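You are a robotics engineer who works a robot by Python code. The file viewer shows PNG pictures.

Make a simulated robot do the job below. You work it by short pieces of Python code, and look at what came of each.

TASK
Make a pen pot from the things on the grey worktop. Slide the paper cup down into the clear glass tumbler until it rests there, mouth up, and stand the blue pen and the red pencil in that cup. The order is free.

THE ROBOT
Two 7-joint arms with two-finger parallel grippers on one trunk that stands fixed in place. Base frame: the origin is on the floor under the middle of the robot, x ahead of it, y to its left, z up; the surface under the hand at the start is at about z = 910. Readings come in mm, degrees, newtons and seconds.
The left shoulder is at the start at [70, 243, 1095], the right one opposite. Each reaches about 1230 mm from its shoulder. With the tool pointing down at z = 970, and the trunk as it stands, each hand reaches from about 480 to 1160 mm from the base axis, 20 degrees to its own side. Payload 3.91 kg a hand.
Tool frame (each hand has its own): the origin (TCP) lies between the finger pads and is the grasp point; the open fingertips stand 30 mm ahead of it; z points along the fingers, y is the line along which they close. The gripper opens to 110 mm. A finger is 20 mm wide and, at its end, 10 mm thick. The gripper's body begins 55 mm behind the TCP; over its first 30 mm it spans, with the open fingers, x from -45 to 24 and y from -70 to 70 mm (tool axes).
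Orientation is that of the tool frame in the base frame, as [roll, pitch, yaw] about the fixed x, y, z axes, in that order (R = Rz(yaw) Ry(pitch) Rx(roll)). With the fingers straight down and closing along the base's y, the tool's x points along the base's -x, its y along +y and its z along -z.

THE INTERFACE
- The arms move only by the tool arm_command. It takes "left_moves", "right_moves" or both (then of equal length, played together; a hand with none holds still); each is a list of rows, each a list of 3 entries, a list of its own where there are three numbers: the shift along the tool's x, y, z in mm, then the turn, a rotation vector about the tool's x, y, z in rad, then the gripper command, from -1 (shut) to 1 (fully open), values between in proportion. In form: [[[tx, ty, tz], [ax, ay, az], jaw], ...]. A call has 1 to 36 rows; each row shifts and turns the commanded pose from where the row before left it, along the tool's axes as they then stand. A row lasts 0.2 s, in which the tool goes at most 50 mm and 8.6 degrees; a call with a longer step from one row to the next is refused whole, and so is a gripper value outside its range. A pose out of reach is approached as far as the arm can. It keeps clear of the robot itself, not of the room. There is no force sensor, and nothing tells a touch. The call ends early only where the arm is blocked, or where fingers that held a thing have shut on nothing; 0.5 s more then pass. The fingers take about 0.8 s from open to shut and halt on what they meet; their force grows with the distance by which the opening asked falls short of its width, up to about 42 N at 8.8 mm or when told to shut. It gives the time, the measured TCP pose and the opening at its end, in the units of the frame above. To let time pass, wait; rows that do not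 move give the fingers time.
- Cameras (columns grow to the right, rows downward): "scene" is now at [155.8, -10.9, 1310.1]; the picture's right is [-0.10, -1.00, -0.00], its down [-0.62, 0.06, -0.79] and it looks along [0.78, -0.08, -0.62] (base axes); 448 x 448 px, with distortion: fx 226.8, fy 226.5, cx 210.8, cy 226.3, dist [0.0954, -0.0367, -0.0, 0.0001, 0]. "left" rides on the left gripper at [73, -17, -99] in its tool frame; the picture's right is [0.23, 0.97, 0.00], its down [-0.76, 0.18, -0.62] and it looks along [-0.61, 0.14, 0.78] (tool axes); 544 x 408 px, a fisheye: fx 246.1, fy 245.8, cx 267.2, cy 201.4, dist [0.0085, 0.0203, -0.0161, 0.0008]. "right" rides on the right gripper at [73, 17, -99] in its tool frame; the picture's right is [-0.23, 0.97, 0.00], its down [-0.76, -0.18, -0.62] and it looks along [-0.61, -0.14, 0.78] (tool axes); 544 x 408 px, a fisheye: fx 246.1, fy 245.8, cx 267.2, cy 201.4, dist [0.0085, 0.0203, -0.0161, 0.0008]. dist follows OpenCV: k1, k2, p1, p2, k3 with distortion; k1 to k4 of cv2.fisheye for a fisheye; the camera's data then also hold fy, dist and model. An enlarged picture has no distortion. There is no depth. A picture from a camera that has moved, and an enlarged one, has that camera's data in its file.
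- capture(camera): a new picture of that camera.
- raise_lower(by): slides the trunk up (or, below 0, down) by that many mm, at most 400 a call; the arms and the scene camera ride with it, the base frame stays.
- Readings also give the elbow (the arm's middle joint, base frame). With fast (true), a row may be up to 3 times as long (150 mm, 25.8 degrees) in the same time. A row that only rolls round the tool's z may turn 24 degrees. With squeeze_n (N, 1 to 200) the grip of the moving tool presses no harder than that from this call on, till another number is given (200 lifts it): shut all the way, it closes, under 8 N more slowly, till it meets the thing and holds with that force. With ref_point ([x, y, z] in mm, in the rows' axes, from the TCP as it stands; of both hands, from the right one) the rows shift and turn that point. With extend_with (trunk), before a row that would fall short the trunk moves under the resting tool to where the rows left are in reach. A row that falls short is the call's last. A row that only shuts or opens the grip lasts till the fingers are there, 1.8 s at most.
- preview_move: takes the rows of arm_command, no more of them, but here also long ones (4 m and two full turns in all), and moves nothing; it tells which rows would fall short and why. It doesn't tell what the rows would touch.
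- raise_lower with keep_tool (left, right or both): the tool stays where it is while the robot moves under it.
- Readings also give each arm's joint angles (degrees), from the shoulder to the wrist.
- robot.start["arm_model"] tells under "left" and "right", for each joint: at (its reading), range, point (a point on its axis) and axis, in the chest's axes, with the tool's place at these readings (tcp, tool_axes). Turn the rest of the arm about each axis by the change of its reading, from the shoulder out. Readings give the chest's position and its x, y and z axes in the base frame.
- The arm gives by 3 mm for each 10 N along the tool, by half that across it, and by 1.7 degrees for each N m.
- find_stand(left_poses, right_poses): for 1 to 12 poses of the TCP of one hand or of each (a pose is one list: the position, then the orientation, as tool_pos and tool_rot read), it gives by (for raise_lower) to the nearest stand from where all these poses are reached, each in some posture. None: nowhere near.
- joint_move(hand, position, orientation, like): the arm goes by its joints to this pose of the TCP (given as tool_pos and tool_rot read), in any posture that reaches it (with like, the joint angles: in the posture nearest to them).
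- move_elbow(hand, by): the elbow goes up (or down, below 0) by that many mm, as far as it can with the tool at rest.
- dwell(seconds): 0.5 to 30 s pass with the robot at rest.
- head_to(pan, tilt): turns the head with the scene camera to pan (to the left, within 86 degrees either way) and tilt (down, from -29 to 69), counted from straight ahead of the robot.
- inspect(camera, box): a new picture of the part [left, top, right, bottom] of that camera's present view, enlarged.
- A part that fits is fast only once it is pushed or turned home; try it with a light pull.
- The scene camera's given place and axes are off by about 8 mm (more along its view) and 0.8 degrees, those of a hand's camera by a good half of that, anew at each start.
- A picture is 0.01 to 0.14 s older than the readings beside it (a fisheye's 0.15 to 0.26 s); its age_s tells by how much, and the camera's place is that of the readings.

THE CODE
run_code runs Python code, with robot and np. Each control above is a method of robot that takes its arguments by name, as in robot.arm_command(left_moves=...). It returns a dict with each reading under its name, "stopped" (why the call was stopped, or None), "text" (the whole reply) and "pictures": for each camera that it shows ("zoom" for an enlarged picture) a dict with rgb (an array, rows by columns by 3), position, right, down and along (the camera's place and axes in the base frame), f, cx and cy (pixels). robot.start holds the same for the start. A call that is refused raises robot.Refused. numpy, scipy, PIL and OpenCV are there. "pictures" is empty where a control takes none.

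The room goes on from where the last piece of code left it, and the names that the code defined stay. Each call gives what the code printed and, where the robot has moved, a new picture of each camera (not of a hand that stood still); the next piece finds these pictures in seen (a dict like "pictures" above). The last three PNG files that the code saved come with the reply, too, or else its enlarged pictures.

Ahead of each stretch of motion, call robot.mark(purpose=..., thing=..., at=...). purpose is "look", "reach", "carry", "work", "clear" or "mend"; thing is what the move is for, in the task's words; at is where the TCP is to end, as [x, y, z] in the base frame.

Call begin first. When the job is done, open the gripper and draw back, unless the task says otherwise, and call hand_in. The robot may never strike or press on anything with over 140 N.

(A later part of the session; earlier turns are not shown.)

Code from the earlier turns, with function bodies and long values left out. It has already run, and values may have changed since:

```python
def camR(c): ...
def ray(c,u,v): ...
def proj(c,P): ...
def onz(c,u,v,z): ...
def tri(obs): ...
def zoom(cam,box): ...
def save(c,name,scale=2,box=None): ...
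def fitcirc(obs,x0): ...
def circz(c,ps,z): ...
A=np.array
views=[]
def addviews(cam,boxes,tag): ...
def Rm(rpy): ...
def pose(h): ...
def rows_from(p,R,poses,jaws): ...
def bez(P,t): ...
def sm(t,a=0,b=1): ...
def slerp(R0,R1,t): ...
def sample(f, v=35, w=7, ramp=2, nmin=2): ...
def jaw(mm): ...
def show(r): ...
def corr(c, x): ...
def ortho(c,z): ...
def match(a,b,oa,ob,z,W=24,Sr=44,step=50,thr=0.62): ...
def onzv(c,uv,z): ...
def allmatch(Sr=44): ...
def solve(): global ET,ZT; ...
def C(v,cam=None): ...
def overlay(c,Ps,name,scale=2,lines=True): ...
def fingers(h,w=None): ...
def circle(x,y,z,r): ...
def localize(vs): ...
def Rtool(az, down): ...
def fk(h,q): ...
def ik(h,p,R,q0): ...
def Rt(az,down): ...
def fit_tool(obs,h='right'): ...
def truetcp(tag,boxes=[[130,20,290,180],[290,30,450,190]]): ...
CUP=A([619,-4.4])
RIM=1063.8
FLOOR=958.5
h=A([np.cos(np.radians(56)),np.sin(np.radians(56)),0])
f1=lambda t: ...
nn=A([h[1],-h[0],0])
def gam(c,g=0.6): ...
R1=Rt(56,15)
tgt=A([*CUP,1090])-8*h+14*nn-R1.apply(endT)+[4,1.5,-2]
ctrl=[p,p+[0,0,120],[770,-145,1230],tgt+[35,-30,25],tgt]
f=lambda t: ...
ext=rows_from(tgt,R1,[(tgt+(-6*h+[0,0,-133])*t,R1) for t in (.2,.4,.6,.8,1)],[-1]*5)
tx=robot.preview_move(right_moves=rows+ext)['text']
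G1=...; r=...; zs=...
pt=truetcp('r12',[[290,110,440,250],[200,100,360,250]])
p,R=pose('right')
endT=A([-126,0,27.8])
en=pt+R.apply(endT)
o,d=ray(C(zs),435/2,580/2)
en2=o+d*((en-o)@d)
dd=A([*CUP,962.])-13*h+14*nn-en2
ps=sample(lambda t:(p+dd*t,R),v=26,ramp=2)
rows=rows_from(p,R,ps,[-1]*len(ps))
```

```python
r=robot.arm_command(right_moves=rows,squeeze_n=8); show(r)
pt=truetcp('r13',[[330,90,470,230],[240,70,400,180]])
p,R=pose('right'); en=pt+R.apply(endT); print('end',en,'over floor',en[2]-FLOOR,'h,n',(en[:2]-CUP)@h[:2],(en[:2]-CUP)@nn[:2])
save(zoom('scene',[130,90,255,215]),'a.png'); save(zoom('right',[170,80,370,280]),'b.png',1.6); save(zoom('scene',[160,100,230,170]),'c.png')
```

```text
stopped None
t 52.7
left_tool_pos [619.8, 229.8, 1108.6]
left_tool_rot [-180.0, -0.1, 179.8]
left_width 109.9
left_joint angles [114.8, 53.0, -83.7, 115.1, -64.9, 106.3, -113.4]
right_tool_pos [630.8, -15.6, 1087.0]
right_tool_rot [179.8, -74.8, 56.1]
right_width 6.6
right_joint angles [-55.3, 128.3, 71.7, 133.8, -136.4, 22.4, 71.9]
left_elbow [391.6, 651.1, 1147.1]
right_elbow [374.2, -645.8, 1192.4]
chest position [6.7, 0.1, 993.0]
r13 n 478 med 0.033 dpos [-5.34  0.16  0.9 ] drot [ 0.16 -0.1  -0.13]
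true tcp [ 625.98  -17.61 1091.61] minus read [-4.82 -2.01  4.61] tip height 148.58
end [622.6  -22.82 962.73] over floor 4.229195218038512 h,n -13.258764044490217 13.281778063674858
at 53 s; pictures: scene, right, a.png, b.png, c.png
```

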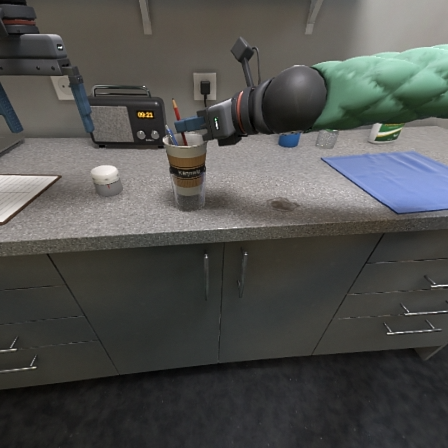

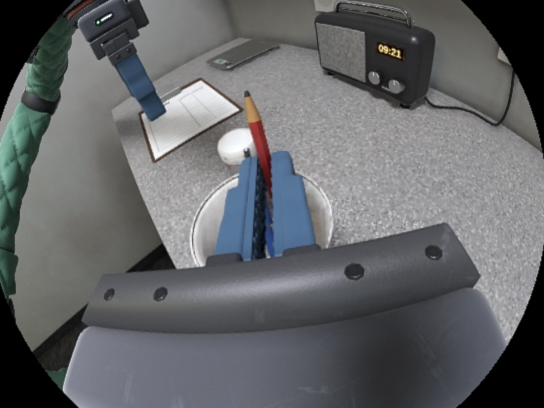

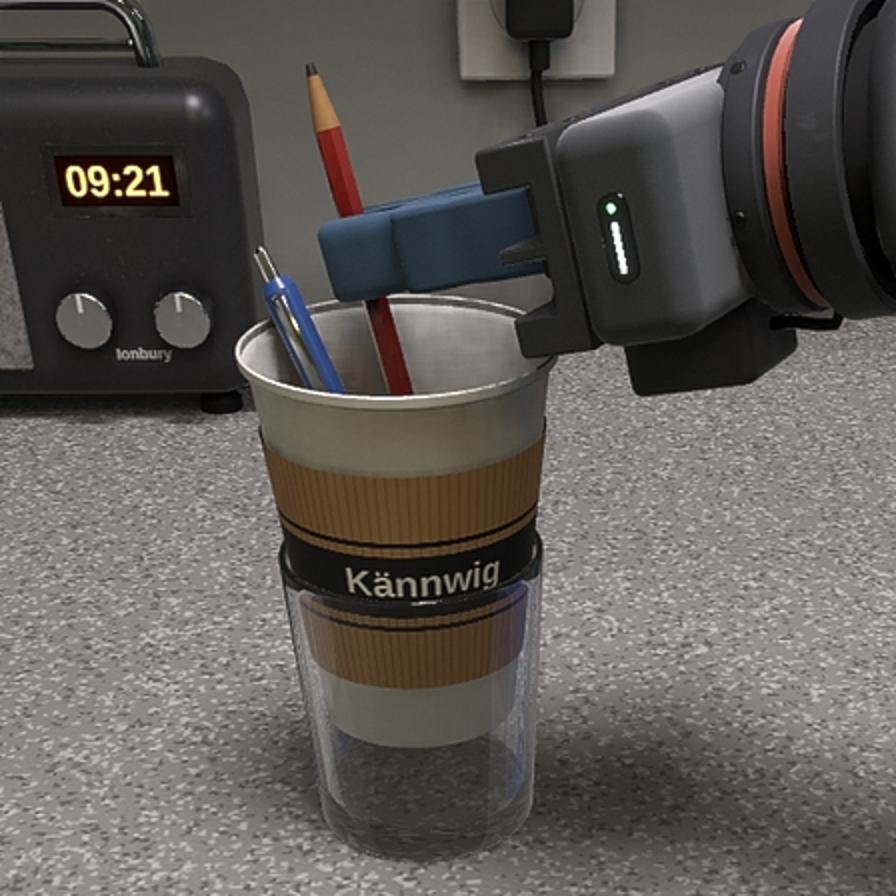

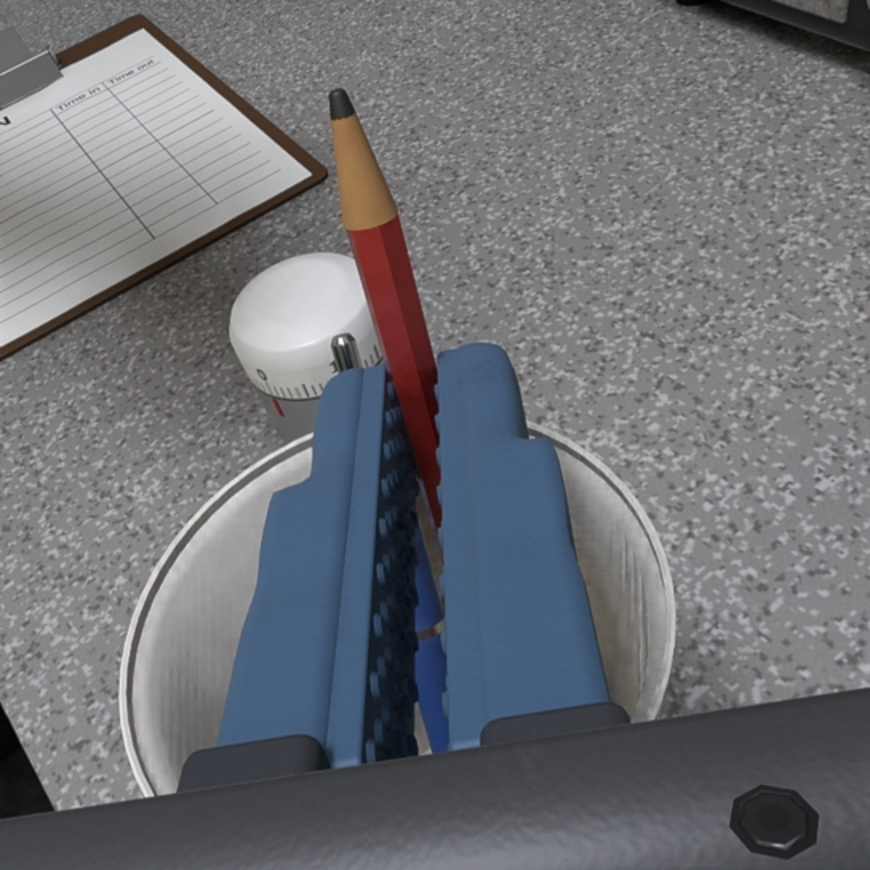

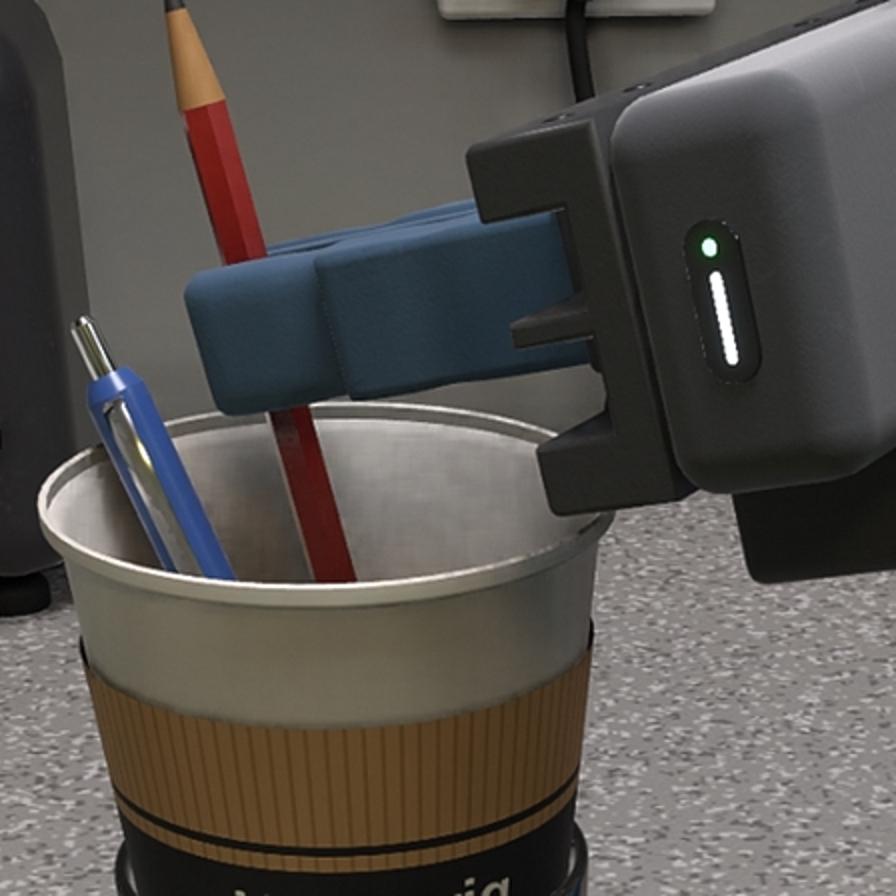

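```python
p,R=pose('right'); p1=p+[0,0,-2.5]; zt=R.apply([0,0,1])
tgt=A([600,-190,1190.])
ctrl=[p1,p1-zt*80+[0,0,40],tgt]
ps=sample(lambda t:(bez(ctrl,t),R),v=36,ramp=2); n=len(ps)
js=[jaw(26+84*sm((i+1)/n,0.25,0.9)) for i in range(n)]
rows=rows_from(p,R,[(p1,R),(p1,R)]+ps,[-1,jaw(26)]+js); rows[1]=[[0,0,0],[0,0,0],jaw(26)]
tx=robot.preview_move(right_moves=rows)['text']; print(n,tx)
if 'every row' in tx:
    robot.mark(purpose='clear',thing='red pencil',at=tgt.tolist())
    r=robot.arm_command(right_moves=rows); show(r)
    zs=zoom('scene',[130,90,255,215]); save(zs,'a.png')
    zl=zoom('left',[10,60,110,160]); save(zl,'b.png',1.6)
    zr=zoom('right',[200,110,350,260]); save(zr,'c.png',1.6)
```

```text
8 every row is in reach
stopped None
t 56.3
left_tool_pos [619.3, 228.8, 1106.9]
left_tool_rot [179.9, -0.1, 179.8]
left_width 109.9
left_joint angles [114.7, 52.9, -83.7, 114.9, -64.9, 106.3, -113.5]
right_tool_pos [601.3, -187.6, 1188.2]
right_tool_rot [179.6, -75.1, 56.5]
right_width 110.1
right_joint angles [-34.8, 109.4, 62.4, 131.6, -67.9, 22.6, 6.8]
left_elbow [391.3, 652.3, 1145.9]
right_elbow [203.1, -741.4, 1157.0]
chest position [7.2, -0.6, 993.8]
at 56 s; pictures: scene, right, a.png, b.png, c.png
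```

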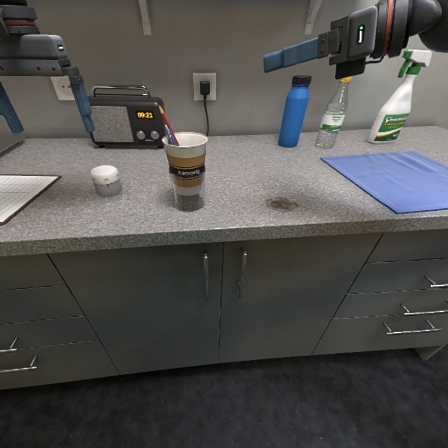

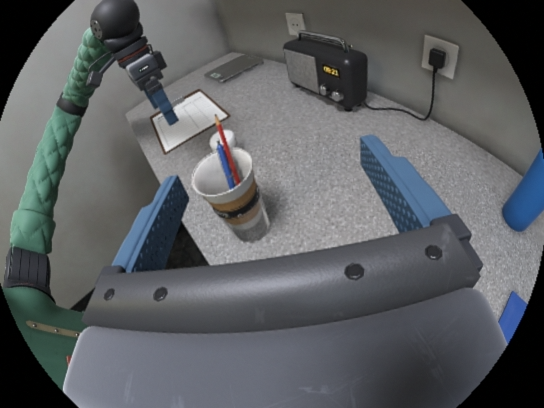

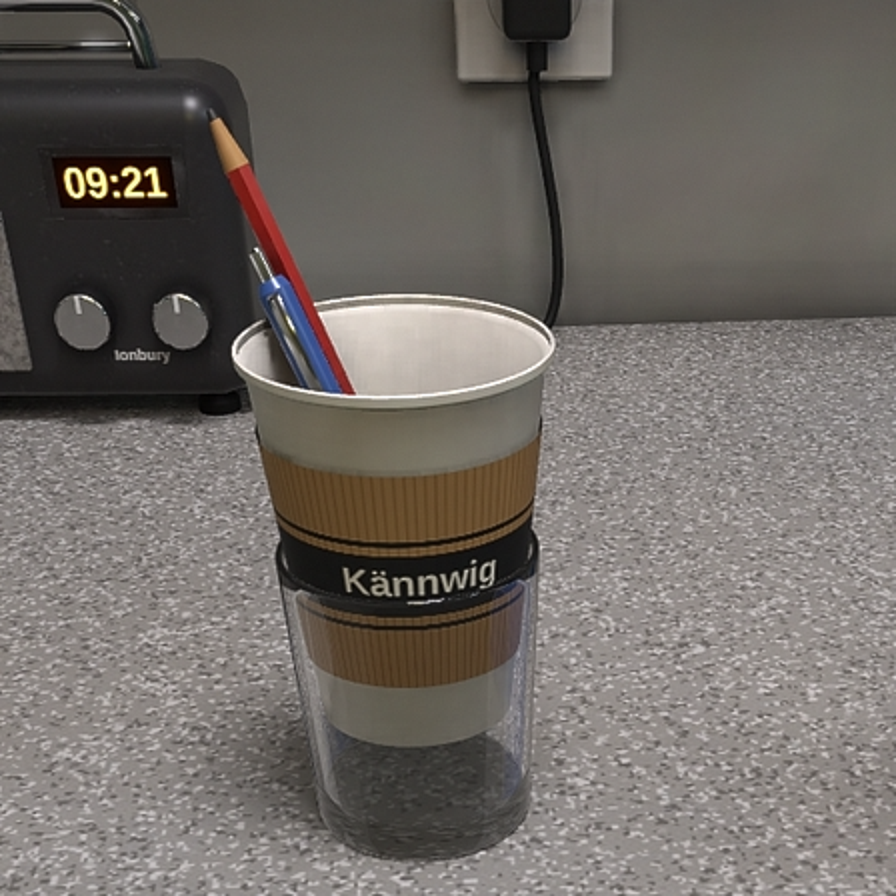

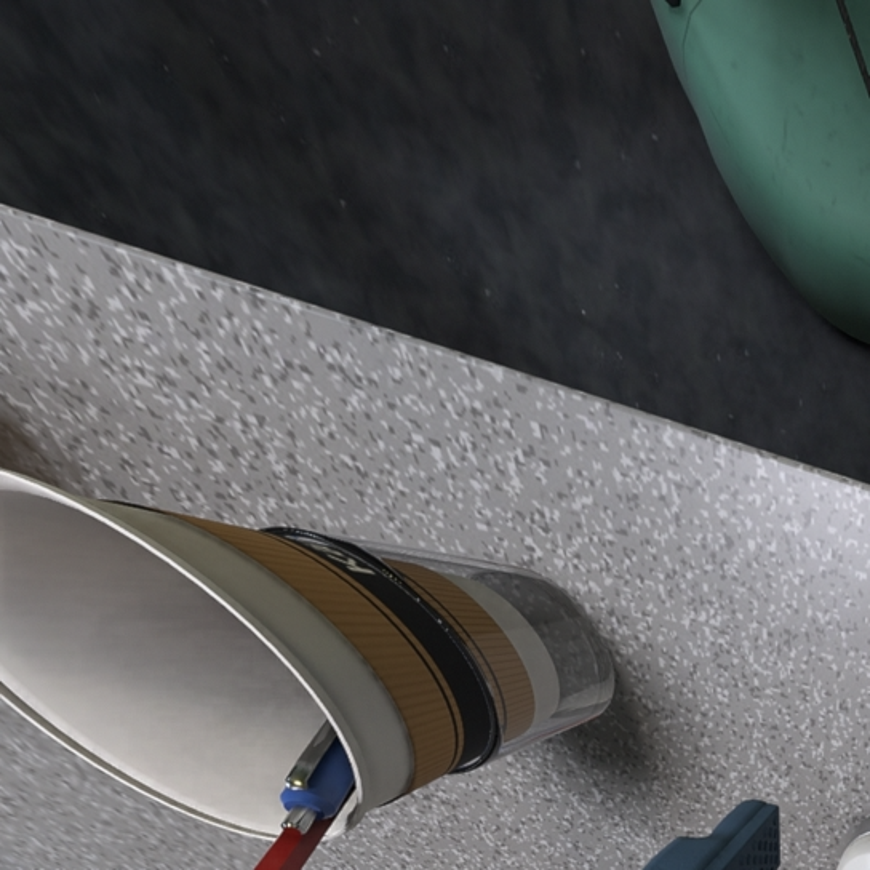

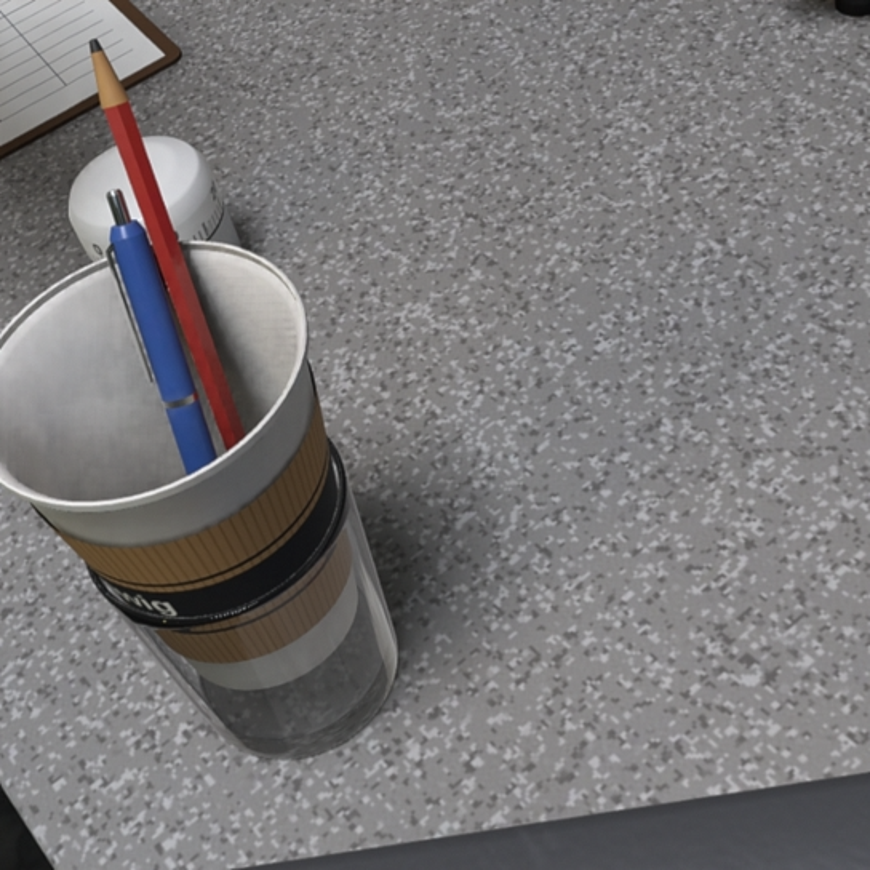

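Request:
hand_in()

```text
Handed in.
```

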